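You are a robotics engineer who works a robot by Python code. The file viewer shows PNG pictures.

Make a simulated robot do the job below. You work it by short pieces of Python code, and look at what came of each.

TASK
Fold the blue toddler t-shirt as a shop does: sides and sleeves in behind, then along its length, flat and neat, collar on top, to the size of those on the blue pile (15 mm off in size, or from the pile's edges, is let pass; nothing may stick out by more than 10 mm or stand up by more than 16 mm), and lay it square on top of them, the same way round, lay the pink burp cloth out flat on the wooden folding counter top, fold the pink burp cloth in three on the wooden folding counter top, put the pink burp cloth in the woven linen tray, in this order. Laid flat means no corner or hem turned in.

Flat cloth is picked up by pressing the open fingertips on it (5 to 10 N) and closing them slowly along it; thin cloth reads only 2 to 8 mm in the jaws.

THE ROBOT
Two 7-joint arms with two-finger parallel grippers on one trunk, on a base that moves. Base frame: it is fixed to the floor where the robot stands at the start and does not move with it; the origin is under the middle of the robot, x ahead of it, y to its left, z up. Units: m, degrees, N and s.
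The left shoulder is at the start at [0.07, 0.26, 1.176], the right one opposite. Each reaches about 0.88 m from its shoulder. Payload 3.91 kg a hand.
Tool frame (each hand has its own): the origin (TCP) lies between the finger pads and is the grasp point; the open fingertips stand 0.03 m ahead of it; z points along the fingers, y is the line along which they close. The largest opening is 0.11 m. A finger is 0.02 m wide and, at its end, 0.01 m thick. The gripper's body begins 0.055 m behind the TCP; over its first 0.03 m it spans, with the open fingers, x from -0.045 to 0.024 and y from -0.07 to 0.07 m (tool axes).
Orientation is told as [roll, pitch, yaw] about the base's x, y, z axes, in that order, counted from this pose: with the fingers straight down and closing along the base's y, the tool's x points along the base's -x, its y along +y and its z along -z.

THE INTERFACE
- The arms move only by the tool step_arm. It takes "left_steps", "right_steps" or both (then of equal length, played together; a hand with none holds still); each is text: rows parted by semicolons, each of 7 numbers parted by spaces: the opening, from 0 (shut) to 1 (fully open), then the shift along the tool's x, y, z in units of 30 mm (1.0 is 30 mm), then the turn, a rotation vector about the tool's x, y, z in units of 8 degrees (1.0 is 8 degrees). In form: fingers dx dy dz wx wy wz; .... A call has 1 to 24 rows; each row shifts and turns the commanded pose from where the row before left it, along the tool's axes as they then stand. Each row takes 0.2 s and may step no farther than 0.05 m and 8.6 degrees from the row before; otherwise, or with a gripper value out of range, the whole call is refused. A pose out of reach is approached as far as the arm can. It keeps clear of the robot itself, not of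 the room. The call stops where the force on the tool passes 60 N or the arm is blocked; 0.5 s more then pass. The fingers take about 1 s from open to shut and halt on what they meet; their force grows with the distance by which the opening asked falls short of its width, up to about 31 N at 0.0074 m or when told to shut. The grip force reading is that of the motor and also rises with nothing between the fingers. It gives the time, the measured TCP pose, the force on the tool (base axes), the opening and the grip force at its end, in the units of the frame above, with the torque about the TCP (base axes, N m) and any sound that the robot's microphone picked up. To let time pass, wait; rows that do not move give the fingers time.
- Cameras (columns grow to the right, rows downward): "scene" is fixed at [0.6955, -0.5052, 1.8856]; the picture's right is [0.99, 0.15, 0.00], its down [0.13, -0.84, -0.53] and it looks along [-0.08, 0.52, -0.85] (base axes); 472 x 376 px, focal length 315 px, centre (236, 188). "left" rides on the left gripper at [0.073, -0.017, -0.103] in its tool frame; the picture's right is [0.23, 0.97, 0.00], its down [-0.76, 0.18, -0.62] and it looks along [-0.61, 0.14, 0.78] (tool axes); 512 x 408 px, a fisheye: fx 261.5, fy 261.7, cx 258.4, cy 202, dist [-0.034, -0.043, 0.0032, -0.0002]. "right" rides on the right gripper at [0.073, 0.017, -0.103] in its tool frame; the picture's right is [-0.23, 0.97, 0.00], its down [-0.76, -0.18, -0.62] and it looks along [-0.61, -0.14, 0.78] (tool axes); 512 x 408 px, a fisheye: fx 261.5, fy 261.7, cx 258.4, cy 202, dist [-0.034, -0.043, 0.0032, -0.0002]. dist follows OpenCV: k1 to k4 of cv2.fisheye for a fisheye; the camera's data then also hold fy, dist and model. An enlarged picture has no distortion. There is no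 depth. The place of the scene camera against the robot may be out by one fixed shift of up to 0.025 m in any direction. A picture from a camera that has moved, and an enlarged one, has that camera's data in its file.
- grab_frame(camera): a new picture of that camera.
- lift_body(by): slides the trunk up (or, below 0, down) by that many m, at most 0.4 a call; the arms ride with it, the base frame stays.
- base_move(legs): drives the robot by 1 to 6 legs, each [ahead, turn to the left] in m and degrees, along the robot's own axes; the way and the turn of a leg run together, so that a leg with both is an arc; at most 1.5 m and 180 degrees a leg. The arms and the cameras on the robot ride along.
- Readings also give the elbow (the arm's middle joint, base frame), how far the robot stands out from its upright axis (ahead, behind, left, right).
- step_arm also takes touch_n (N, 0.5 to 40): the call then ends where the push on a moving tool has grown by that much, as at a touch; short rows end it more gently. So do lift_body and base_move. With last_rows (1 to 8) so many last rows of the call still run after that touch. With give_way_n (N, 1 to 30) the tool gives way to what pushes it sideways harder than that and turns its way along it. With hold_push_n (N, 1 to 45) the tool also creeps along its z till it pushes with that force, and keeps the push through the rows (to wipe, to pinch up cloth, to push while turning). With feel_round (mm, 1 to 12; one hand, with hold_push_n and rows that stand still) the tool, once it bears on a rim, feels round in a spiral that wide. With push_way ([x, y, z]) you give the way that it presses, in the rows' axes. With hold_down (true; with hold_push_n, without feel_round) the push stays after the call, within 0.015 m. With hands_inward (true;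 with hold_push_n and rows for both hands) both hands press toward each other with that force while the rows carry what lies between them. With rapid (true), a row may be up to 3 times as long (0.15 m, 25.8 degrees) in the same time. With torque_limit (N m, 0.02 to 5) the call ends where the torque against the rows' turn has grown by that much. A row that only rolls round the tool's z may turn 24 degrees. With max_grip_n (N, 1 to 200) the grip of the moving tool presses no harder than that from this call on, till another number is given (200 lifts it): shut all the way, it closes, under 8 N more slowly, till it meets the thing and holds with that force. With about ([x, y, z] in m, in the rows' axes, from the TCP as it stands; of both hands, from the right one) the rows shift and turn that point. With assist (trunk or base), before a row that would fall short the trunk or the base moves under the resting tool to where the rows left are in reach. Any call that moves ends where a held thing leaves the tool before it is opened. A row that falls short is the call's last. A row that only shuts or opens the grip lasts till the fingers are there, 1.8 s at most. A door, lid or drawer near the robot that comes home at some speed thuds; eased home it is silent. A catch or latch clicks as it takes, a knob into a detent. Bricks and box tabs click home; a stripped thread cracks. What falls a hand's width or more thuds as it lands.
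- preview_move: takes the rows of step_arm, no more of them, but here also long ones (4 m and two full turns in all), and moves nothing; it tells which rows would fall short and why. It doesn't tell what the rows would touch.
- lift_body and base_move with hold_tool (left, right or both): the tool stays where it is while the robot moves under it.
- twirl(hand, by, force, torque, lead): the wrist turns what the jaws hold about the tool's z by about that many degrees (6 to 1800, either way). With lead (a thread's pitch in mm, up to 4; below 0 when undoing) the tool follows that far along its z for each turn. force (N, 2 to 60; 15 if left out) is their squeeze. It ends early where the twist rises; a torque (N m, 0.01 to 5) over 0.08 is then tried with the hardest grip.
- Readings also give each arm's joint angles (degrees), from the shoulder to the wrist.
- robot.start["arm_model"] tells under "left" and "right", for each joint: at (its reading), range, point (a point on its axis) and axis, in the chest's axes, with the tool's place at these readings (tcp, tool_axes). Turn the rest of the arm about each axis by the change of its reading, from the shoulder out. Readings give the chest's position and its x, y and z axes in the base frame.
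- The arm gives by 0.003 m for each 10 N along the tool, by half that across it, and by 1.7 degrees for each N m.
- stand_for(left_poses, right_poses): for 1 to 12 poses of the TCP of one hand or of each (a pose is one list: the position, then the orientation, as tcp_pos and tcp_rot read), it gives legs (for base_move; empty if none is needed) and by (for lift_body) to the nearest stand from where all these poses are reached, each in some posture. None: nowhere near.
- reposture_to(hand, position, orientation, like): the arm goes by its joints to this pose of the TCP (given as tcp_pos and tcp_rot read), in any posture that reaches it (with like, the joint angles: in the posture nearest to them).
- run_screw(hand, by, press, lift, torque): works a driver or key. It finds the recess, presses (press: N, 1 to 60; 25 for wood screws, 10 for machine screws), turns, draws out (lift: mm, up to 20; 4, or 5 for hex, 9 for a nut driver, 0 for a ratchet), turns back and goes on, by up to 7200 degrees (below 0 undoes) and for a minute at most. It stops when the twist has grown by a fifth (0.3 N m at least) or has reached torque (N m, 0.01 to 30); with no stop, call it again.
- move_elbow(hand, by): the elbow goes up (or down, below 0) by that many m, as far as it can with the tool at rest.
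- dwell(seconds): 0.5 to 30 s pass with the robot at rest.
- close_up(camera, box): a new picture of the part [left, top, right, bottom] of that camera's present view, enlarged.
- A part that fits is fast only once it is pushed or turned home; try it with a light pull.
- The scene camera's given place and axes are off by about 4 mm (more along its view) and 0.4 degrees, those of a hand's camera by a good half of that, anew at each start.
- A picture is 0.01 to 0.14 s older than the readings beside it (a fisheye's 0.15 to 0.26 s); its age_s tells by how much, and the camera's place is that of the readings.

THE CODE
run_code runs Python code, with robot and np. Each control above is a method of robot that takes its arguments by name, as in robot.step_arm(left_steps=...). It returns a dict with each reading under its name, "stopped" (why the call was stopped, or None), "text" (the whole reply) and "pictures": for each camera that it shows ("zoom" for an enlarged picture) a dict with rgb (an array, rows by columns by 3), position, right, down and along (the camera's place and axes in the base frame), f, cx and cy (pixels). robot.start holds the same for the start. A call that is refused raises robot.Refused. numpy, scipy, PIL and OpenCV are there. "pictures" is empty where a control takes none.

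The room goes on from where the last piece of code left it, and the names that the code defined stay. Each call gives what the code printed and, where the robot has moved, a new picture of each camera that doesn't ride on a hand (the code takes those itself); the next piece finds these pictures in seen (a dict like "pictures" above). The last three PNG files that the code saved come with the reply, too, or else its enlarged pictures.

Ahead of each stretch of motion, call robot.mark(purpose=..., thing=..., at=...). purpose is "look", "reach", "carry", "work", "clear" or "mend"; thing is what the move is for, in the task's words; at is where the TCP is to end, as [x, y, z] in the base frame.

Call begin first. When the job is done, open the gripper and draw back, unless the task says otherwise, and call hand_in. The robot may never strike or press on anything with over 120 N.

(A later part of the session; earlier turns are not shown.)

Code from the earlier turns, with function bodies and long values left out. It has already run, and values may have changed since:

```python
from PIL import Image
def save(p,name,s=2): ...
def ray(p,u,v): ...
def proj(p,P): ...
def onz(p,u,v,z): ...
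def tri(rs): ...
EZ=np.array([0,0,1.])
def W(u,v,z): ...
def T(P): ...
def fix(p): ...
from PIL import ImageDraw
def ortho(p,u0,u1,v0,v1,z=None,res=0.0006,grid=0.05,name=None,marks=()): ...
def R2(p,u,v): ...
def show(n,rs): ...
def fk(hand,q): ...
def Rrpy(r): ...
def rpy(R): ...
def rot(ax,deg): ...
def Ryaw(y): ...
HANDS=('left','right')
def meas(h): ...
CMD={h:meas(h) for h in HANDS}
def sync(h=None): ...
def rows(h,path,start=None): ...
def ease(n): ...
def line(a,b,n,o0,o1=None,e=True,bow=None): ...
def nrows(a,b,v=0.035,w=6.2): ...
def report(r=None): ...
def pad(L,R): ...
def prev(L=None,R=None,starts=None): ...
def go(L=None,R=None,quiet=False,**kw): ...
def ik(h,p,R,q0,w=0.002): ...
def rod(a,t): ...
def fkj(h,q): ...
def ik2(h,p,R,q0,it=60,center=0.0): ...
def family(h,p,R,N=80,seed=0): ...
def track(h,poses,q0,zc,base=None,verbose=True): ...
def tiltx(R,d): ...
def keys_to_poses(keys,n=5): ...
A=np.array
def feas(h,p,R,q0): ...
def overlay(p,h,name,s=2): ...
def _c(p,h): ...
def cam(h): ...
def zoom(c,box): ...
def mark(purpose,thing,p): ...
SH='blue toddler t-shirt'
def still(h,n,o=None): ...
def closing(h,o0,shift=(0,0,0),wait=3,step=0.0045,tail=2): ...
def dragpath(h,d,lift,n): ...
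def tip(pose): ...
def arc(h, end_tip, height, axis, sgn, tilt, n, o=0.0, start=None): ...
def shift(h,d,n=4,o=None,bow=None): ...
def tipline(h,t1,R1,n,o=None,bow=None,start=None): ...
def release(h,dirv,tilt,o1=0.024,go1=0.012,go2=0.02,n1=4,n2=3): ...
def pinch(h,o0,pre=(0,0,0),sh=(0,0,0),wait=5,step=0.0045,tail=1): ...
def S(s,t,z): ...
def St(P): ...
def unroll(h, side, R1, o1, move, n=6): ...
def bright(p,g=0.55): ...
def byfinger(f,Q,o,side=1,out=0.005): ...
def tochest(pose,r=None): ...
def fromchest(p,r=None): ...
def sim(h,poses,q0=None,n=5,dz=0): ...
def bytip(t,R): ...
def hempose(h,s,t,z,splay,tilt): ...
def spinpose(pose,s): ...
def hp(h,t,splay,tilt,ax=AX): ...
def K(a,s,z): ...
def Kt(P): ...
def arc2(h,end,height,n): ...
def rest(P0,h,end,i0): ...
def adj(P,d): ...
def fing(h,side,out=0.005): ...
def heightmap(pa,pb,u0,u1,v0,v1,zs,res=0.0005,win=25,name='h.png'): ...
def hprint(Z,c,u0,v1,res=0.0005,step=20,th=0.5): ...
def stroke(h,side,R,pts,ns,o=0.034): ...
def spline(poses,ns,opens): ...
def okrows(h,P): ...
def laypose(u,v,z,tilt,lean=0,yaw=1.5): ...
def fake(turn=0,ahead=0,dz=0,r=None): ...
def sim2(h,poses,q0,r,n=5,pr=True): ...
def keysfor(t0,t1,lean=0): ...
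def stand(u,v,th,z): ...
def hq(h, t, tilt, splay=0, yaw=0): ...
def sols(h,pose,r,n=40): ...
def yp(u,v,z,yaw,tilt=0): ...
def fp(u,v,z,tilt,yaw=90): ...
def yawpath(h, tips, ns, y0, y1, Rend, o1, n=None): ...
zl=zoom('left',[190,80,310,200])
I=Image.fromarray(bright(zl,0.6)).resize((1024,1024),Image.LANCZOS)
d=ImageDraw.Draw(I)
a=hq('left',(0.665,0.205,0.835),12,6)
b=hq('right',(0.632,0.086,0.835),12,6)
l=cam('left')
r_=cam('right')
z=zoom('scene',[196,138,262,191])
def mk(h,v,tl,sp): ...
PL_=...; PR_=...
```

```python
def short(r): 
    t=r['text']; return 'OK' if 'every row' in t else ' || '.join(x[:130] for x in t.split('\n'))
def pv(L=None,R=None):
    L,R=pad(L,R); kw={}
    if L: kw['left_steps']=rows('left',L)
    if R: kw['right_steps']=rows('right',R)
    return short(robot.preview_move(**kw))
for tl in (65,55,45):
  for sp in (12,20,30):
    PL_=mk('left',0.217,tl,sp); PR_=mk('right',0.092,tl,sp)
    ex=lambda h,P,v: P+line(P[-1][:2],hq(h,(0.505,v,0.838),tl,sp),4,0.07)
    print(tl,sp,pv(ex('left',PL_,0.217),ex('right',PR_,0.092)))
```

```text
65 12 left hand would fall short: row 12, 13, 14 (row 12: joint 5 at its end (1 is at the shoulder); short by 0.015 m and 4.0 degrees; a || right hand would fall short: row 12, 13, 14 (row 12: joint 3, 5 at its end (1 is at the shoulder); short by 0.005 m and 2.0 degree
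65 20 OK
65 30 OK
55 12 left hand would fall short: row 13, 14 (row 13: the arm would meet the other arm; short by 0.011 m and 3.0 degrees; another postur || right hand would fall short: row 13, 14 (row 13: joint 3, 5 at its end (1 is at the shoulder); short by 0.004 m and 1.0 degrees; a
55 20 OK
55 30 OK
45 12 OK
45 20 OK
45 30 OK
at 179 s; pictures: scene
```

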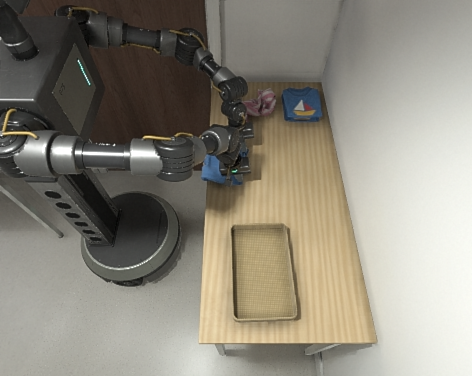

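```python
tl,sp=62,20
PL_=mk('left',0.215,tl,sp); PR_=mk('right',0.094,tl,sp)
def full(h,P,v):
    ks=[P[-1][:2]]+[hq(h,(u,v,z),t,sp) for u,z,t in((0.505,0.838,tl),(0.49,0.95,50),(0.46,1.05,30),(0.47,0.99,15),(0.55,0.93,5),(0.66,0.84,0))]
    return P[::2]+[P[-1]]+[(k[0],k[1],0.05) for k in keys_to_poses(ks,2)[1:]]
a,b=full('left',PL_,0.215),full('right',PR_,0.094); print(len(a),pv(a,b))
print(okrows('left',PL_),okrows('right',PR_))
if pv(PL_,PR_)=='OK':
    mark('mend',SH,PL_[-1][0]); go(PL_,PR_)
    l=cam('left'); r_=cam('right'); save(bright(l,0.8),'l.png',2); save(bright(r_,0.8),'r.png',2)
    z=zoom('scene',[196,138,262,191]); save(bright(z,0.8),'z.png',2)
```

```text
20 left hand would fall short: row 7, 12, 13, 14, 15, 16, 17, 18, 19, 20 (row 7: the arm can't take that pose from this posture; shor || right hand would fall short: row 14, 15, 16, 17, 18, 19, 20 (row 14: the arm would meet the robot's body; short by 0.026 m and 5.0
(np.float64(0.025), np.float64(5.33)) (np.float64(0.021), np.float64(5.33))
at 179 s; pictures: scene
```

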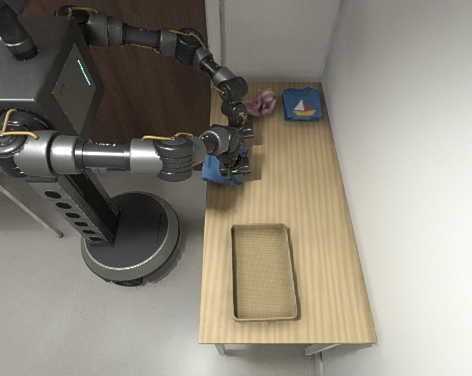

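```python
for tl,sp in((50,20),(45,15),(45,20),(50,25),(55,25),(40,12)):
    PL_=mk('left',0.215,tl,sp); PR_=mk('right',0.094,tl,sp)
    def full(h,P,v):
        ks=[P[-1][:2]]+[hq(h,(u,v,z),t,sp) for u,z,t in((0.505,0.838,tl),(0.495,0.95,tl-12),(0.47,1.04,15),(0.47,0.99,8),(0.55,0.93,3),(0.66,0.84,0))]
        return P[1::2]+[(k[0],k[1],0.05) for k in keys_to_poses(ks,2)[1:]]
    a,b=full('left',PL_,0.215),full('right',PR_,0.094); print(tl,sp,len(a),pv(PL_,PR_),'|',pv(a,b))
tl,sp=50,20
for h,v in(('left',0.215),('right',0.094)):
    sim(h,[hq(h,(0.555,v,0.915),30,sp),hq(h,(0.47,v,0.885),tl,sp)]+[hq(h,(u,v,z),t,sp) for u,z,t in((0.505,0.838,tl),(0.495,0.95,tl-12),(0.47,1.04,15),(0.66,0.84,0))])
```

```text
50 20 19 OK | left hand would fall short: row 7 (row 7: the arm can't take that pose from this posture; short by 0.019 m and 5.0 degrees; anothe || right hand would fall short: row 7 (row 7: joint 3 at its end (1 is at the shoulder); short by 0.005 m and 1.0 degrees; another po
45 15 19 OK | OK
45 20 19 OK | OK
50 25 19 OK | OK
55 25 19 OK | OK
40 12 19 OK | OK
left [ 76.  11. -98.  62. -62. -13.  48.] err 0.0 elbow [0.44 0.44 1.18] wrist [0.61 0.26 1.04]
left [ 80.  29. -99. 113. -51. -38.  65.] err 0.0 elbow [0.42 0.56 1.21] wrist [0.45 0.29 1.09]
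left [  45.   32. -107.  128.   57.  -69.  -45.] err 0.0001 elbow [0.31 0.57 1.03] wrist [0.31 0.29 1.02]
left [ 37.  34. -89. 116.  24. -60. -26.] err 0.0 elbow [0.28 0.59 1.01] wrist [0.35 0.29 0.97]
left [  85.   26. -106.  131.  -60.  -54.   86.] err 0.0 elbow [0.43 0.53 1.23] wrist [0.37 0.29 1.11]
left [ 110.   26. -108.  129.  -55.  -10.   98.] err 0.0 elbow [0.41 0.54 1.38] wrist [0.42 0.29 1.24]
left [  82.    6. -115.   47.  -50.   25.   51.] err 0.0 elbow [0.45 0.41 1.21] wrist [0.66 0.29 1.05]
right [  84.    3. -116.   66.  -53.   -3.   64.] err 0.0 elbow [ 0.45 -0.12  1.22] wrist [0.59 0.06 1.04]
right [  83.   23. -104.  110.  -49.  -37.   69.] err 0.0 elbow [ 0.43 -0.24  1.22] wrist [0.45 0.02 1.09]
right [  58.   23. -124.  124.   66.  -73.  -38.] err 0.0001 elbow [ 0.37 -0.25  1.07] wrist [0.31 0.02 1.02]
right [ 41.  29. -94. 114.  26. -62. -24.] err 0.0 elbow [ 0.3  -0.28  1.01] wrist [0.35 0.02 0.97]
right [  87.   19. -108.  128.  -61.  -54.   91.] err 0.0 elbow [ 0.44 -0.22  1.25] wrist [0.37 0.02 1.11]
right [ 109.   21. -108.  126.  -54.  -10.  100.] err 0.0 elbow [ 0.42 -0.23  1.38] wrist [0.42 0.02 1.24]
right [  82.    0. -117.   42.  -49.   28.   52.] err 0.0 elbow [ 0.45 -0.1   1.21] wrist [0.66 0.02 1.05]
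at 179 s; pictures: scene
```

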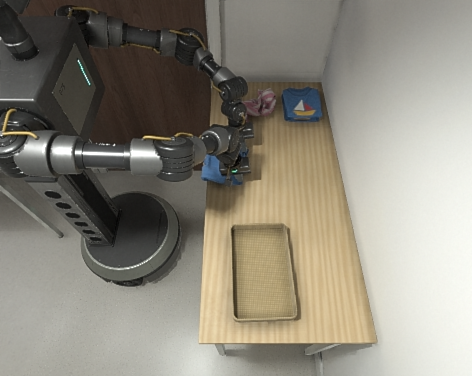

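```python
tl,sp=45,14
def mk(h,v):
    t0=T(tip(CMD[h]))
    return spline([CMD[h],hq(h,(t0[0]-0.008,t0[1],0.868),14,6),hq(h,(0.565,(t0[1]+v)/2,0.918),26,11),hq(h,(0.497,v,0.905),42,sp)],[3,5,5],[0,0,0.04,0.08])
PL_=mk('left',0.215); PR_=mk('right',0.094)
print(okrows('left',PL_),okrows('right',PR_))
if pv(PL_,PR_)=='OK':
    mark('mend',SH,hq('left',(0.508,0.215,0.84),tl,sp)[0]); go(PL_,PR_)
    l=cam('left'); r_=cam('right'); save(bright(l,0.8),'l.png',2); save(bright(r_,0.8),'r.png',2)
    z=zoom('scene',[196,138,262,191]); save(bright(z,0.8),'z.png',2)
```

```text
(np.float64(0.0231), np.float64(3.26)) (np.float64(0.0188), np.float64(3.26))
t 182.5 stopped None
left uvz [0.4781 0.2208 0.9283] rot [42.6, -10.4, -90.8] err [ 0.6 -1.5  1.7] F [-0.1  0.2  1.9] open 0.0797 grip 0.0 elbow [0.44 0.48 1.2 ] q [81.1, 16.8, -110.6, 125.5, -72.2, -63.8, 100.4]
right uvz [0.4776 0.0859 0.9273] rot [-43.0, -10.5, 108.4] err [ 0.1 -0.9  0.7] F [-0.2  0.   0.5] open 0.0799 grip 0.0 elbow [ 0.45 -0.14  1.26] q [90.5, 6.3, -123.9, 122.8, -60.8, -61.1, 105.7]
at 183 s; pictures: scene, l.png, r.png, z.png
```

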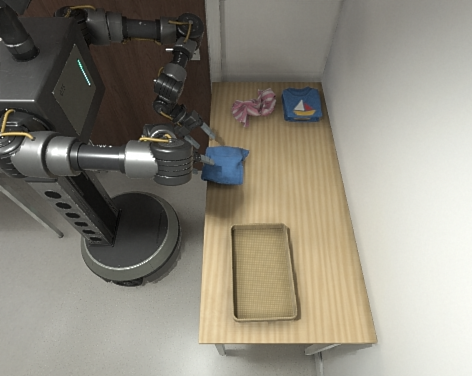

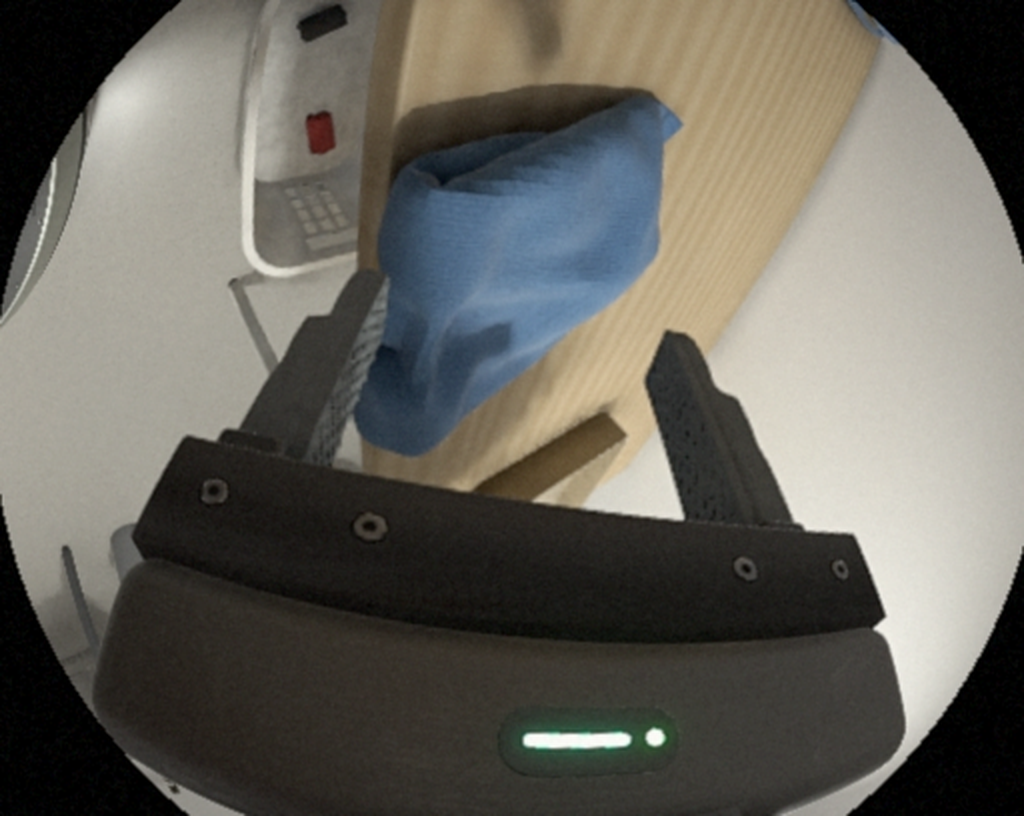

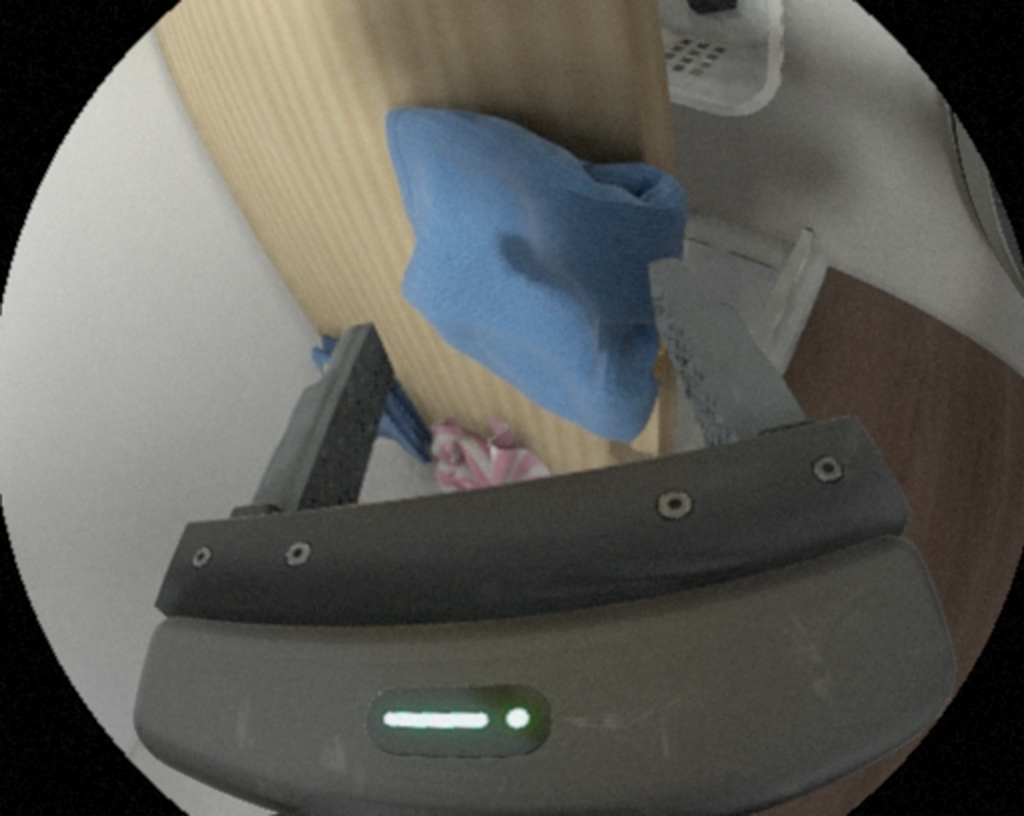

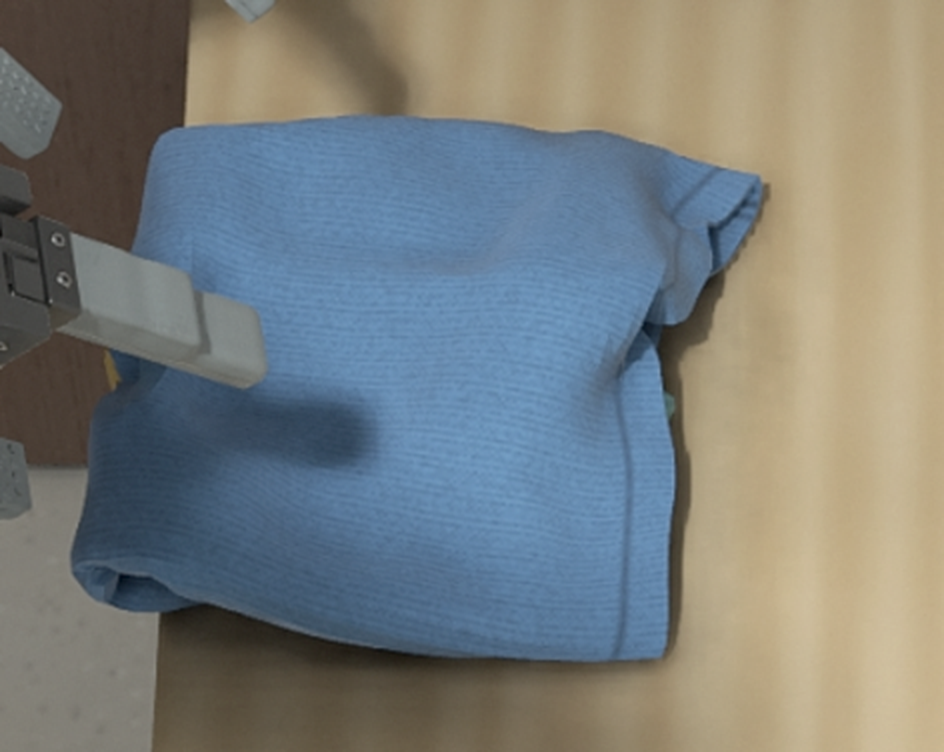

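```python
show('foldL top',[R2(z,170,130),R2(l,432,190),R2(r_,628,440)])
show('foldR nose',[R2(z,72,560),R2(r_,683,195),R2(l,375,445)])
show('foldR hole',[R2(z,125,583),R2(r_,635,187)])
zl=zoom('left',[150,50,290,190]); zr=zoom('right',[250,50,390,190])
for p_,nm,v in((zl,'zl.png',0.232),(zr,'zr.png',0.078)):
    I=Image.fromarray(bright(p_,0.6)).resize((1024,1024),Image.LANCZOS); d=ImageDraw.Draw(I)
    for u in (0.48,0.5,0.52,0.54):
        a,b=proj(p_,A([W(u,v,0.821),W(u,v,0.861)]))*2; d.line([*a,*b],fill='yellow'); d.text(a,'%.2f'%u,fill='yellow')
    for zz in (0.821,0.841,0.861):
        a,b=proj(p_,A([W(0.48,v,zz),W(0.54,v,zz)]))*2; d.line([*a,*b],fill='red'); d.text(b,'%.3f'%zz,fill='red')
    I.save(nm)
```

```text
foldL top [0.4971 0.2306 0.8539] [0.0006 0.0011 0.0005]
foldR nose [0.4768 0.0807 0.8468] [0.0014 0.0056 0.0051]
foldR hole [0.4911 0.0804 0.8415] [0.0019 0.0019]
at 183 s; pictures: zl.png, zr.png
```

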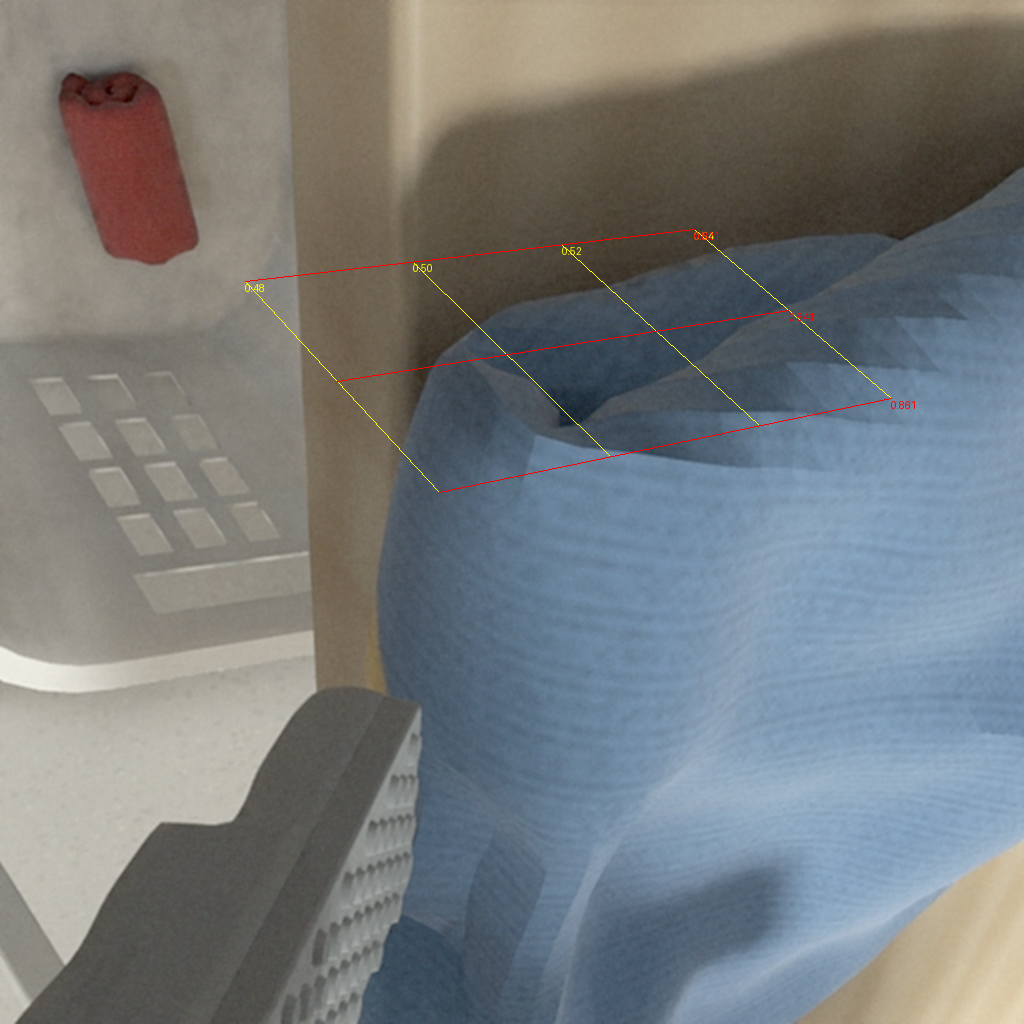

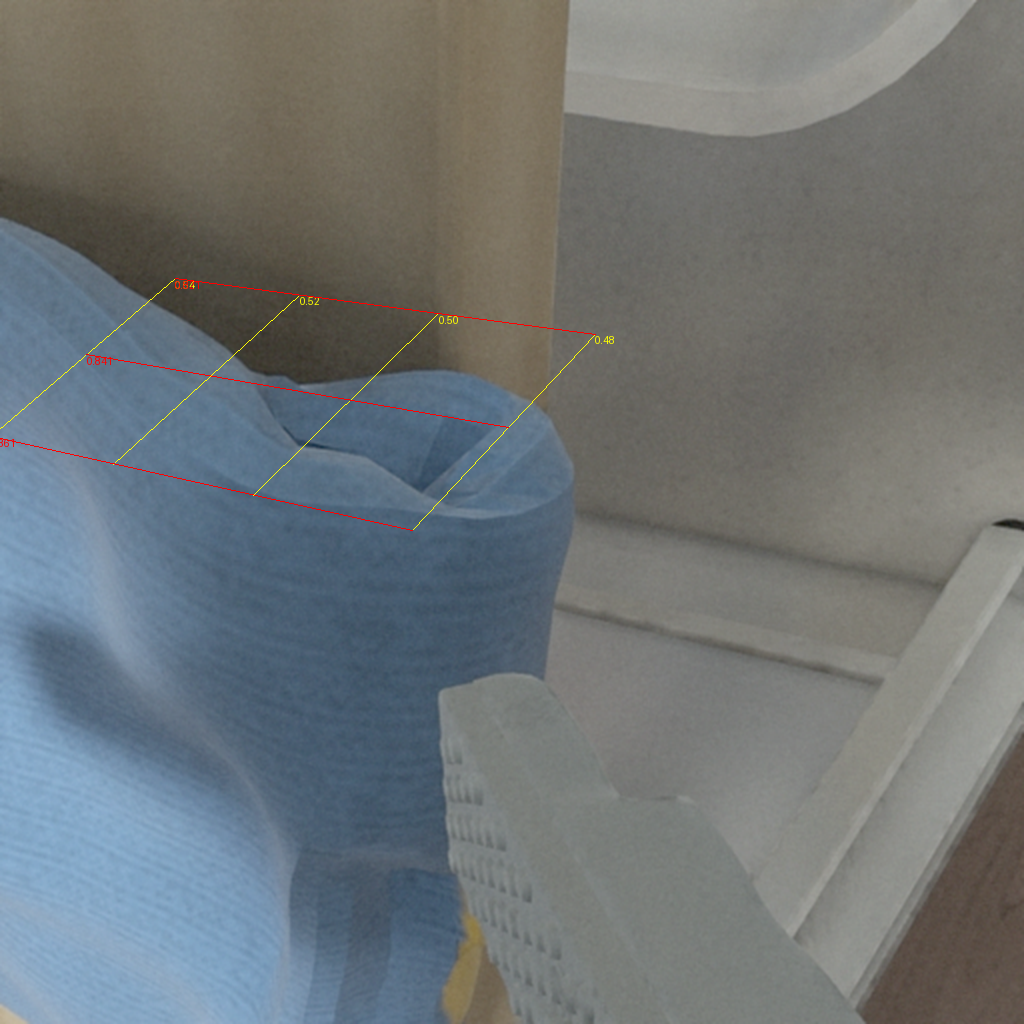

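```python
tl,sp=45,14
gL=(0.509,0.214,0.840); gR=(0.499,0.096,0.838)
def app(h,g):
    P=spline([CMD[h],hq(h,(g[0]-0.023,g[1],g[2]+0.028),tl,sp),hq(h,g,tl,sp)],[3,4],[0.08,0.08,0.078])
    return P
PL_,PR_=app('left',gL),app('right',gR)
print(pv(PL_,PR_))
if pv(PL_,PR_)=='OK':
    mark('mend',SH,PL_[-1][0]); r=go(PL_,PR_,quiet=True)
    cl=lambda h:[(*CMD[h],o) for o in (0.06,0.045,0.03,0.018,0.008,0,0)]
    go(cl('left'),cl('right'))
    l=cam('left'); r_=cam('right'); save(bright(l,0.8),'l.png',2); save(bright(r_,0.8),'r.png',2)
    z=zoom('scene',[196,138,262,191]); save(bright(z,0.8),'z.png',2)
```

```text
OK
t 192.8 stopped None
left uvz [0.4894 0.2208 0.8622] rot [45.4, -9.9, -91.2] err [ 1.  -0.4  1.6] F [0.1 0.2 2. ] open 0.0081 grip 7.9 elbow [0.44 0.48 1.2 ] q [81.8, 15.9, -132.2, 116.4, -22.6, -68.5, 66.6]
right uvz [0.4786 0.088  0.859 ] rot [-45.6, -9.8, 108.6] err [ 0.2 -0.7  0.4] F [-0.7  0.   0.7] open 0.0087 grip 6.2 elbow [ 0.45 -0.13  1.21] q [84.2, 5.0, -134.8, 114.3, -35.8, -68.2, 86.3]
at 193 s; pictures: scene, l.png, r.png, z.png
```

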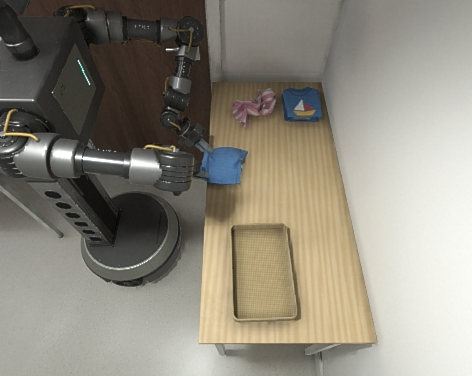

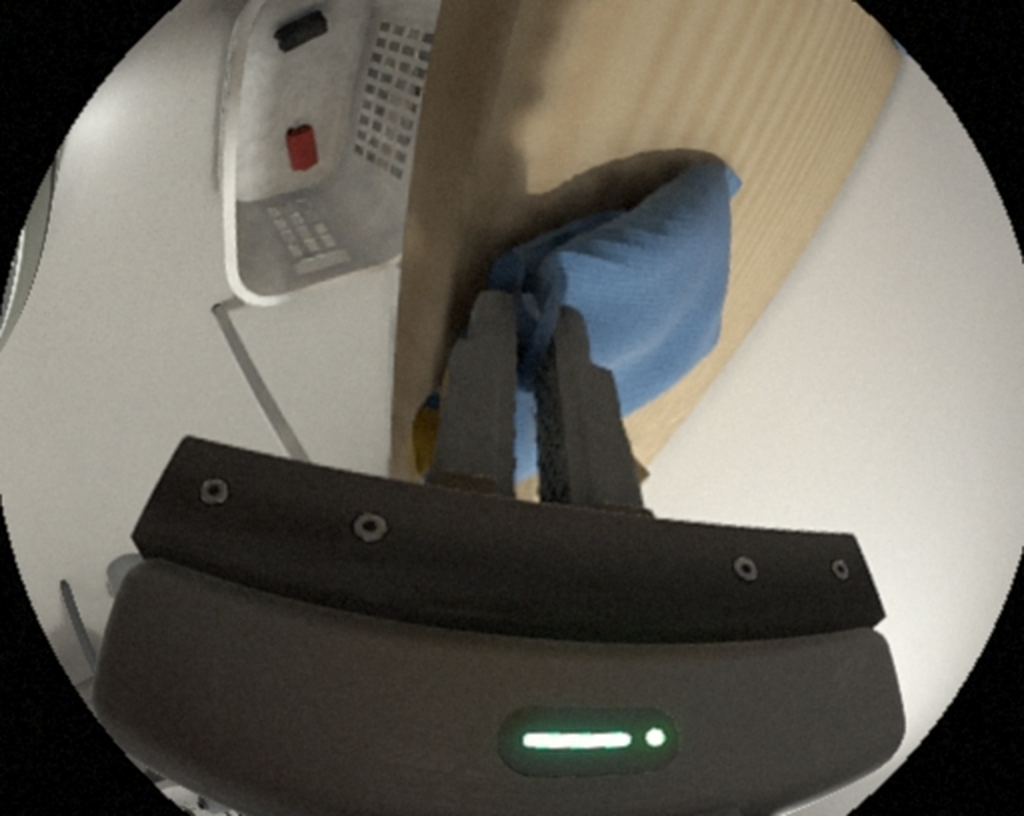

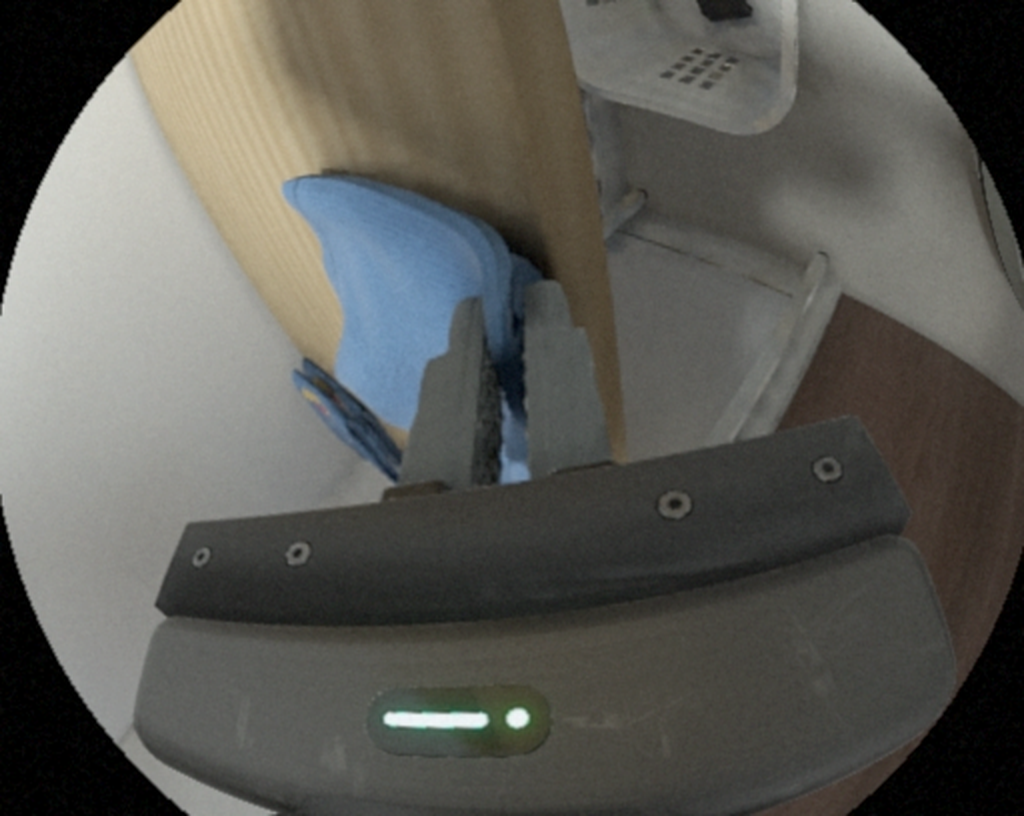

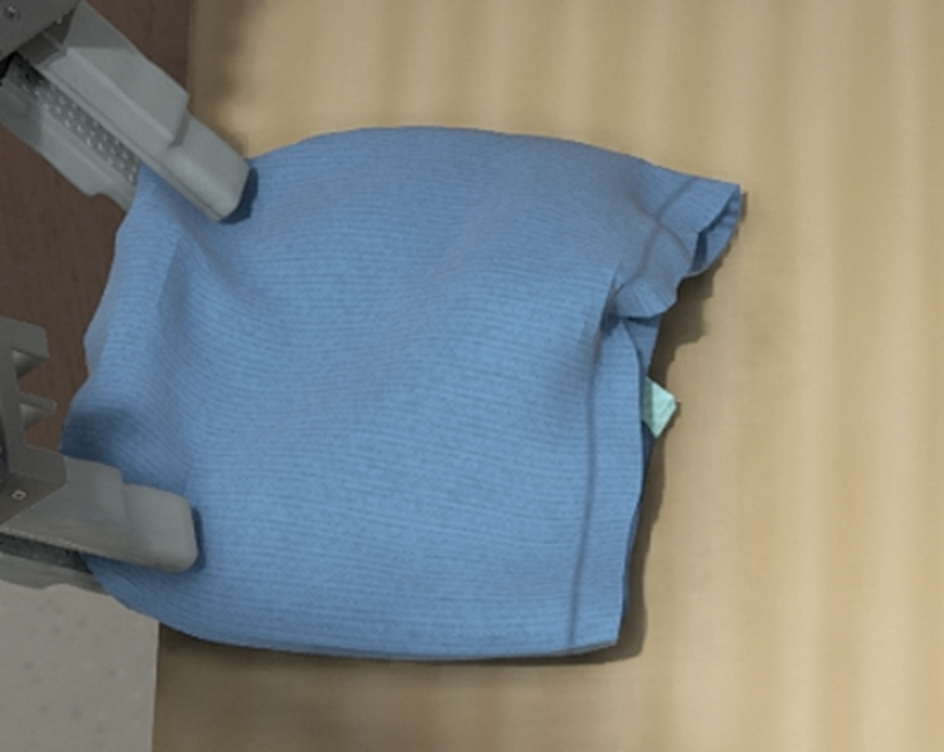

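```python
def hang(h,v,du):
    return spline([CMD[h]]+[hq(h,(u+du,v,z),t,sp) for u,z,t in((0.500,0.90,36),(0.485,0.975,22),(0.462,1.035,8))],[4,4,5],[0]*4)
PL_,PR_=hang('left',0.2155,0.002),hang('right',0.0945,-0.002)
print(okrows('left',PL_),pv(PL_,PR_))
if pv(PL_,PR_)=='OK':
    mark('mend',SH,PL_[-1][0]); go(PL_,PR_)
    l=cam('left'); r_=cam('right'); save(bright(l,0.7),'l.png',2); save(bright(r_,0.7),'r.png',2)
    z=zoom('scene',[160,105,250,195]); save(bright(z,0.8),'z.png',2)
```

```text
(np.float64(0.0212), np.float64(3.5)) OK
t 195.8 stopped None
left uvz [0.4616 0.2216 1.0653] rot [8.0, -13.7, -82.9] err [ 1.7 -1.2  1.5] F [-0.4 -0.2 -0.1] open 0.0078 grip 6.5 elbow [0.43 0.52 1.37] q [106.8, 22.5, -102.4, 122.8, -64.6, -0.3, 100.8]
right uvz [0.4562 0.0863 1.0652] rot [-8.3, -13.9, 100.7] err [ 0.3 -1.   1.4] F [-0.3 -0.1 -0.1] open 0.0085 grip 6.3 elbow [ 0.43 -0.2   1.38] q [108.5, 17.1, -104.4, 120.8, -61.4, -0.2, 102.5]
at 197 s; pictures: scene, l.png, r.png, z.png
```

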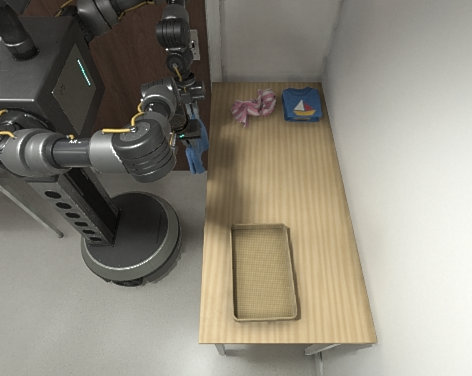

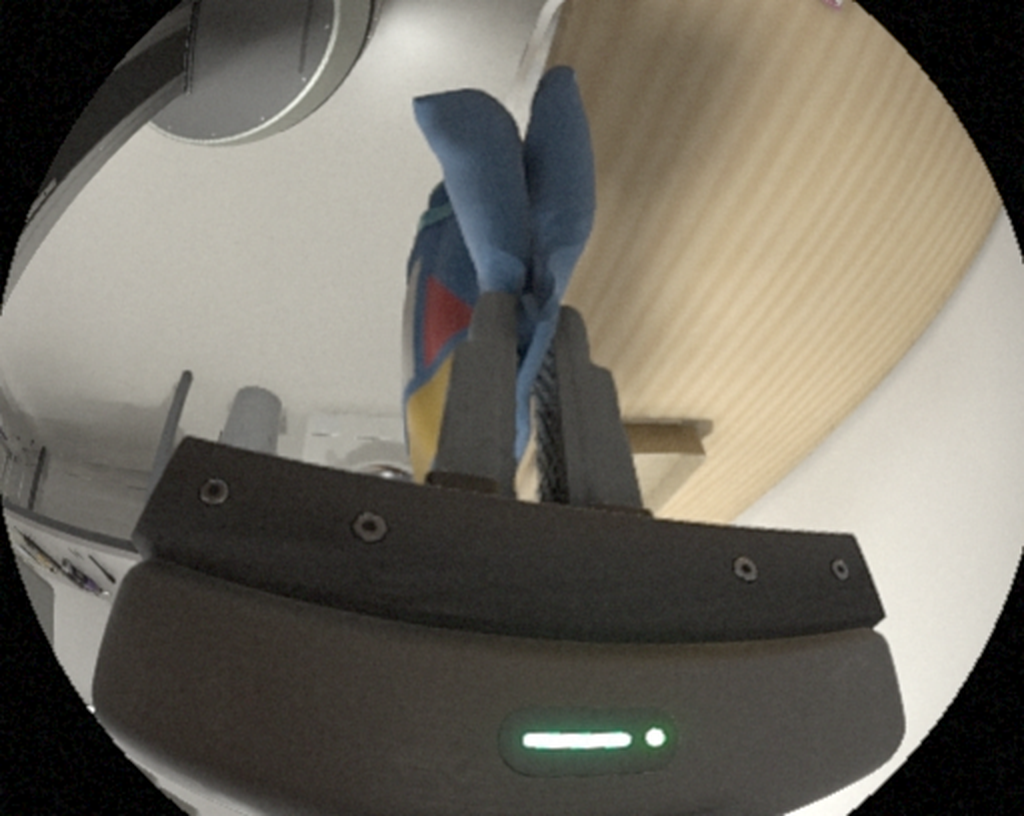

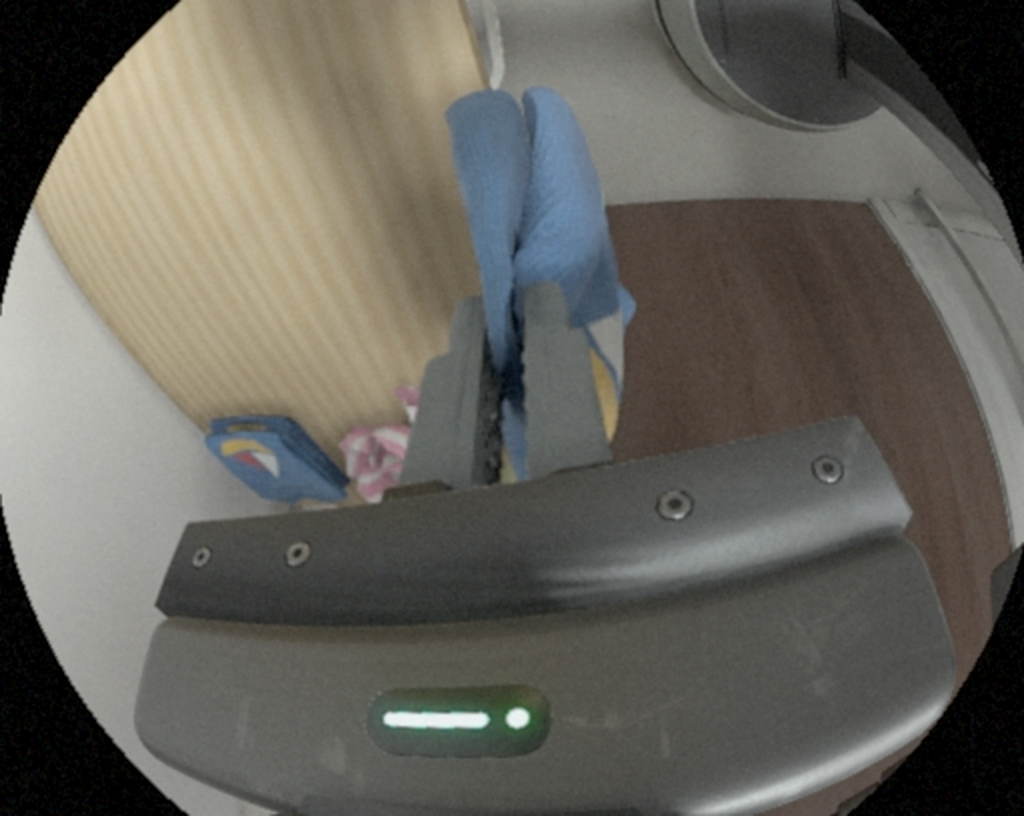

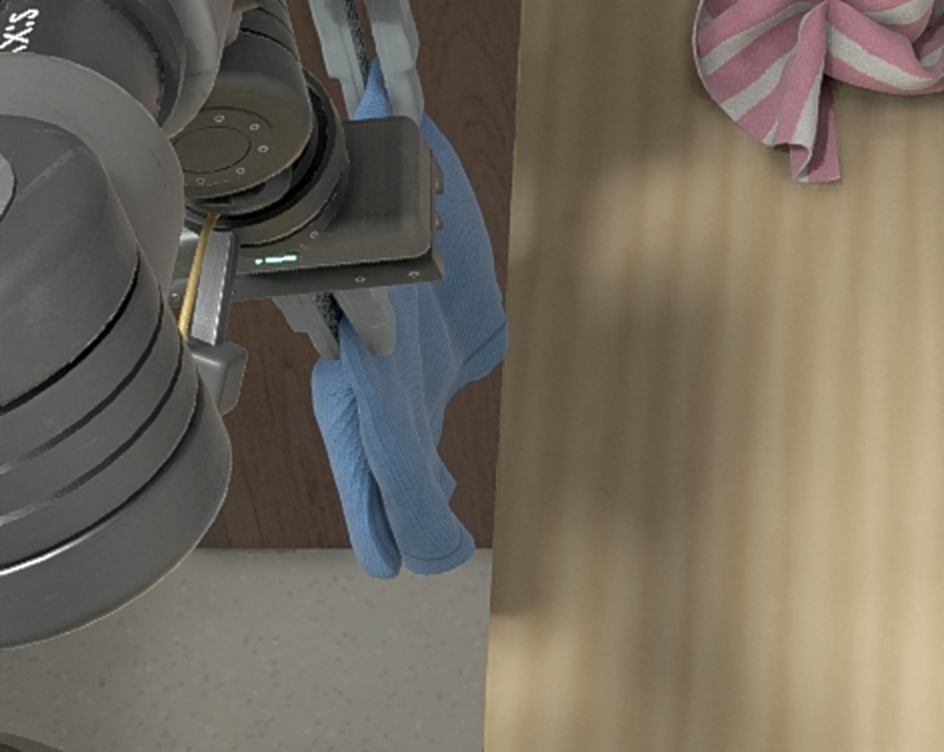

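```python
def lay(h,v,du,ks):
    return spline([CMD[h]]+[hq(h,(u+du,v,z),t,sp) for u,z,t in ks],[4,4,4,4,5],[0]*6)
for te in (-8,-4,0,4):
    ks=((0.445,0.985,2),(0.470,0.940,-4),(0.540,0.895,-12),(0.605,0.862,-12),(0.665,0.842,te))
    PL_,PR_=lay('left',0.2155,0.002,ks),lay('right',0.0945,-0.002,ks)
    res=pv(PL_,PR_); print(te,okrows('left',PL_),res)
    if res=='OK': break
if res=='OK':
    mark('mend',SH,PL_[-1][0]); go(PL_,PR_)
    l=cam('left'); r_=cam('right'); save(bright(l,0.7),'l.png',2); save(bright(r_,0.7),'r.png',2)
    z=zoom('scene',[190,130,280,202]); save(bright(z,0.8),'z.png',2)
```

```text
-8 (np.float64(0.0241), np.float64(2.0)) right hand would fall short: row 21 (row 21: joint 3 at its end (1 is at the shoulder); short by 0.006 m and 0.0 degrees; another 
-4 (np.float64(0.0241), np.float64(2.0)) OK
t 202.0 stopped None
left uvz [0.6687 0.2227 0.8717] rot [-4.5, -14.0, -80.4] err [-0.3 -0.   0.7] F [-1.  -0.4  0.4] open 0.0078 grip 6.9 elbow [0.45 0.34 1.21] q [83.3, -4.5, -130.3, 31.4, -50.9, 41.2, 52.8]
right uvz [0.6651 0.0871 0.8707] rot [4.2, -14.1, 98.0] err [ 0.  -0.2 -0.3] F [-0.3  0.2  0.5] open 0.0085 grip 6.8 elbow [ 0.44 -0.04  1.2 ] q [82.9, -9.8, -136.6, 28.7, -45.3, 45.7, 59.1]
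at 202 s; pictures: scene, l.png, r.png, z.png
```

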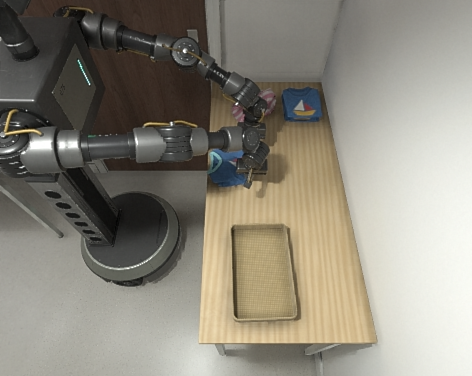

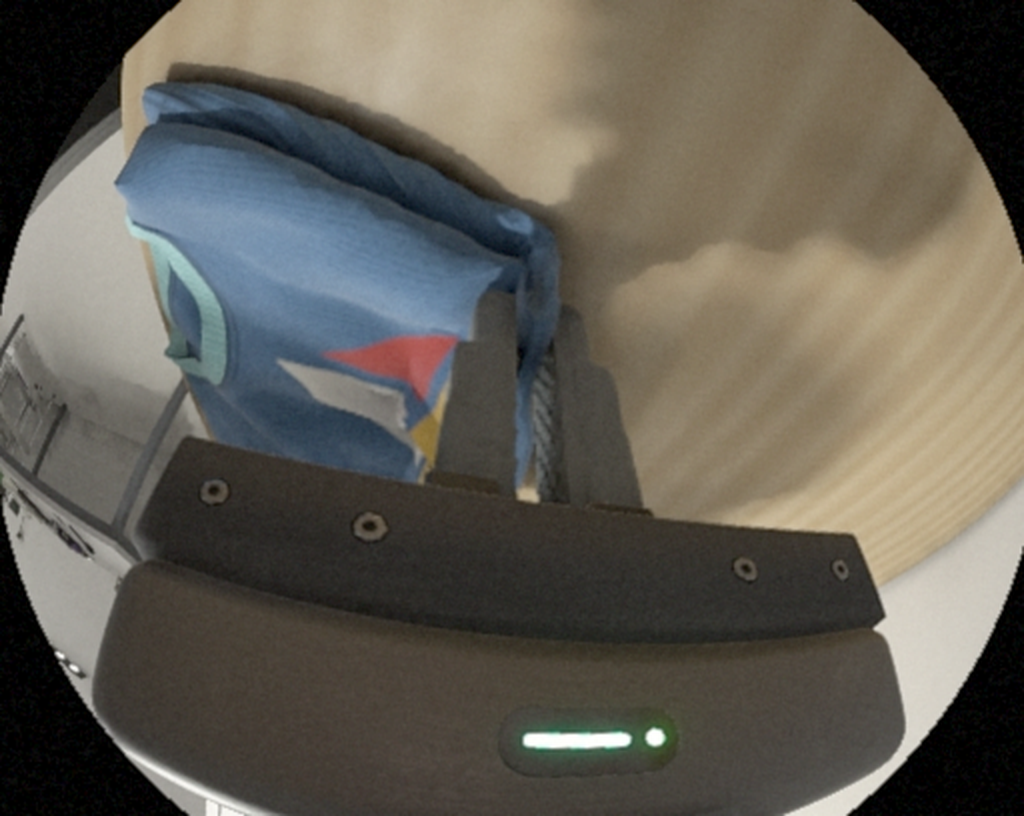

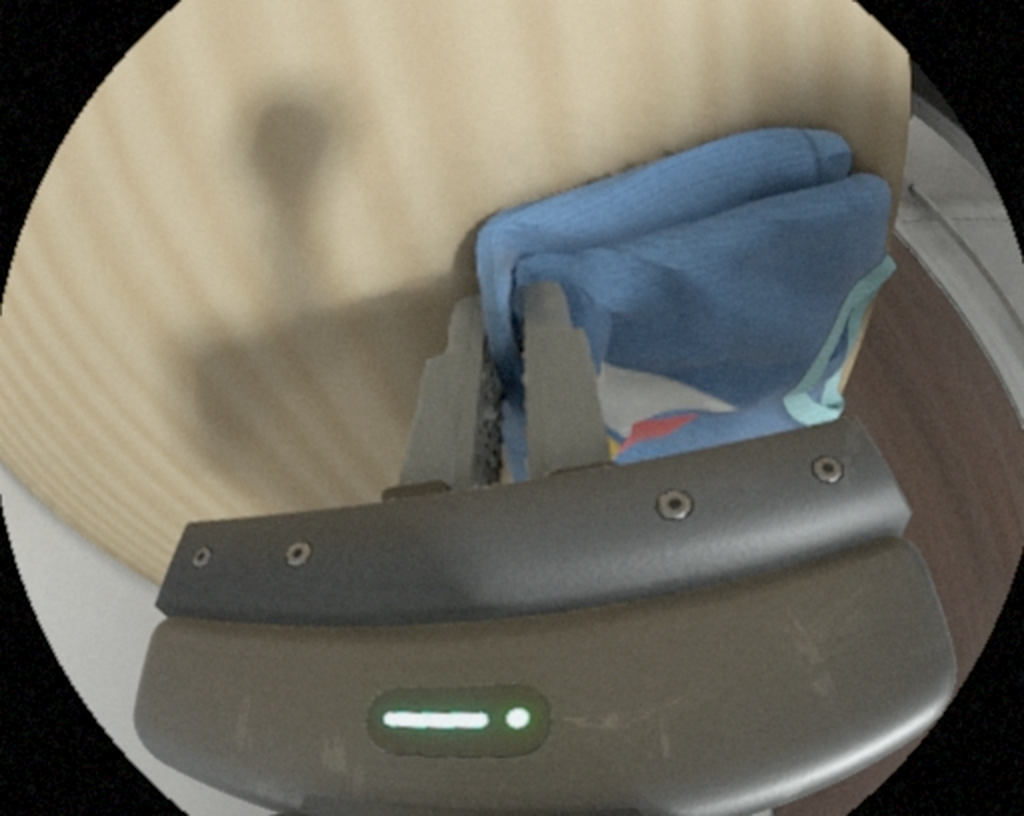

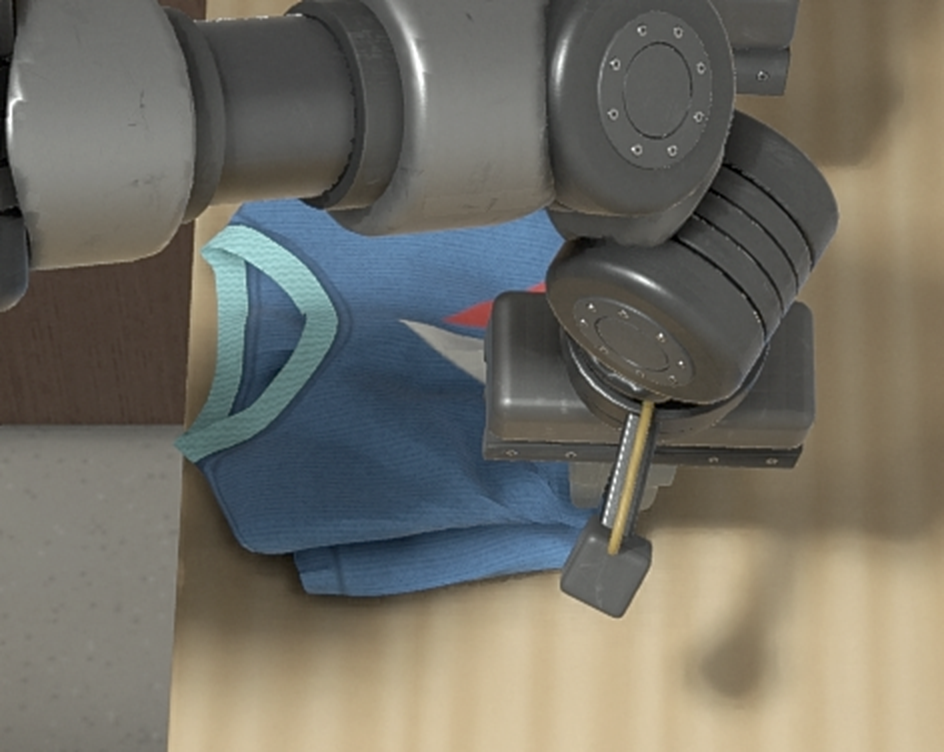

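```python
def rel(h,v,du):
    P=[(*hq(h,(0.669+du,v,0.843),-2,sp),0.018),(*hq(h,(0.677+du,v,0.846),3,sp),0.034)]
    P+=spline([P[-1][:2],hq(h,(0.697+du,v,0.853),13,sp),hq(h,(0.718+du,v,0.860),22,12),hq(h,(0.70+du,v,0.905),22,9)],[2,3,3],[0.034,0.04,0.04,0.04])
    return P
PL_,PR_=rel('left',0.2155,0.002),rel('right',0.0945,-0.002)
res=pv(PL_,PR_); print(okrows('left',PL_),res)
if res=='OK':
    mark('mend',SH,PL_[-1][0]); go(PL_,PR_)
    l=cam('left'); r_=cam('right'); save(bright(l,0.7),'l.png',2); save(bright(r_,0.7),'r.png',2)
    z=zoom('scene',[190,130,280,202]); save(bright(z,0.8),'z.png',2)
```

```text
(np.float64(0.0213), np.float64(5.0)) OK
t 204.6 stopped None
left uvz [0.6911 0.2201 0.9326] rot [22.2, -8.4, -84.7] err [ 0.2 -0.1  0.1] F [-0.1 -0.1  1.1] open 0.0409 grip 0.0 elbow [0.46 0.43 1.27] q [92.0, 8.9, -117.7, 69.2, -46.8, -4.2, 62.3]
right uvz [0.687  0.0904 0.933 ] rot [-22.0, -8.5, 102.2] err [0.1 0.6 0.5] F [-0.1 -0.2  0.1] open 0.0406 grip 0.1 elbow [ 0.45 -0.12  1.27] q [92.6, 3.2, -120.2, 66.0, -45.6, -1.7, 64.9]
at 205 s; pictures: scene, l.png, r.png, z.png
```

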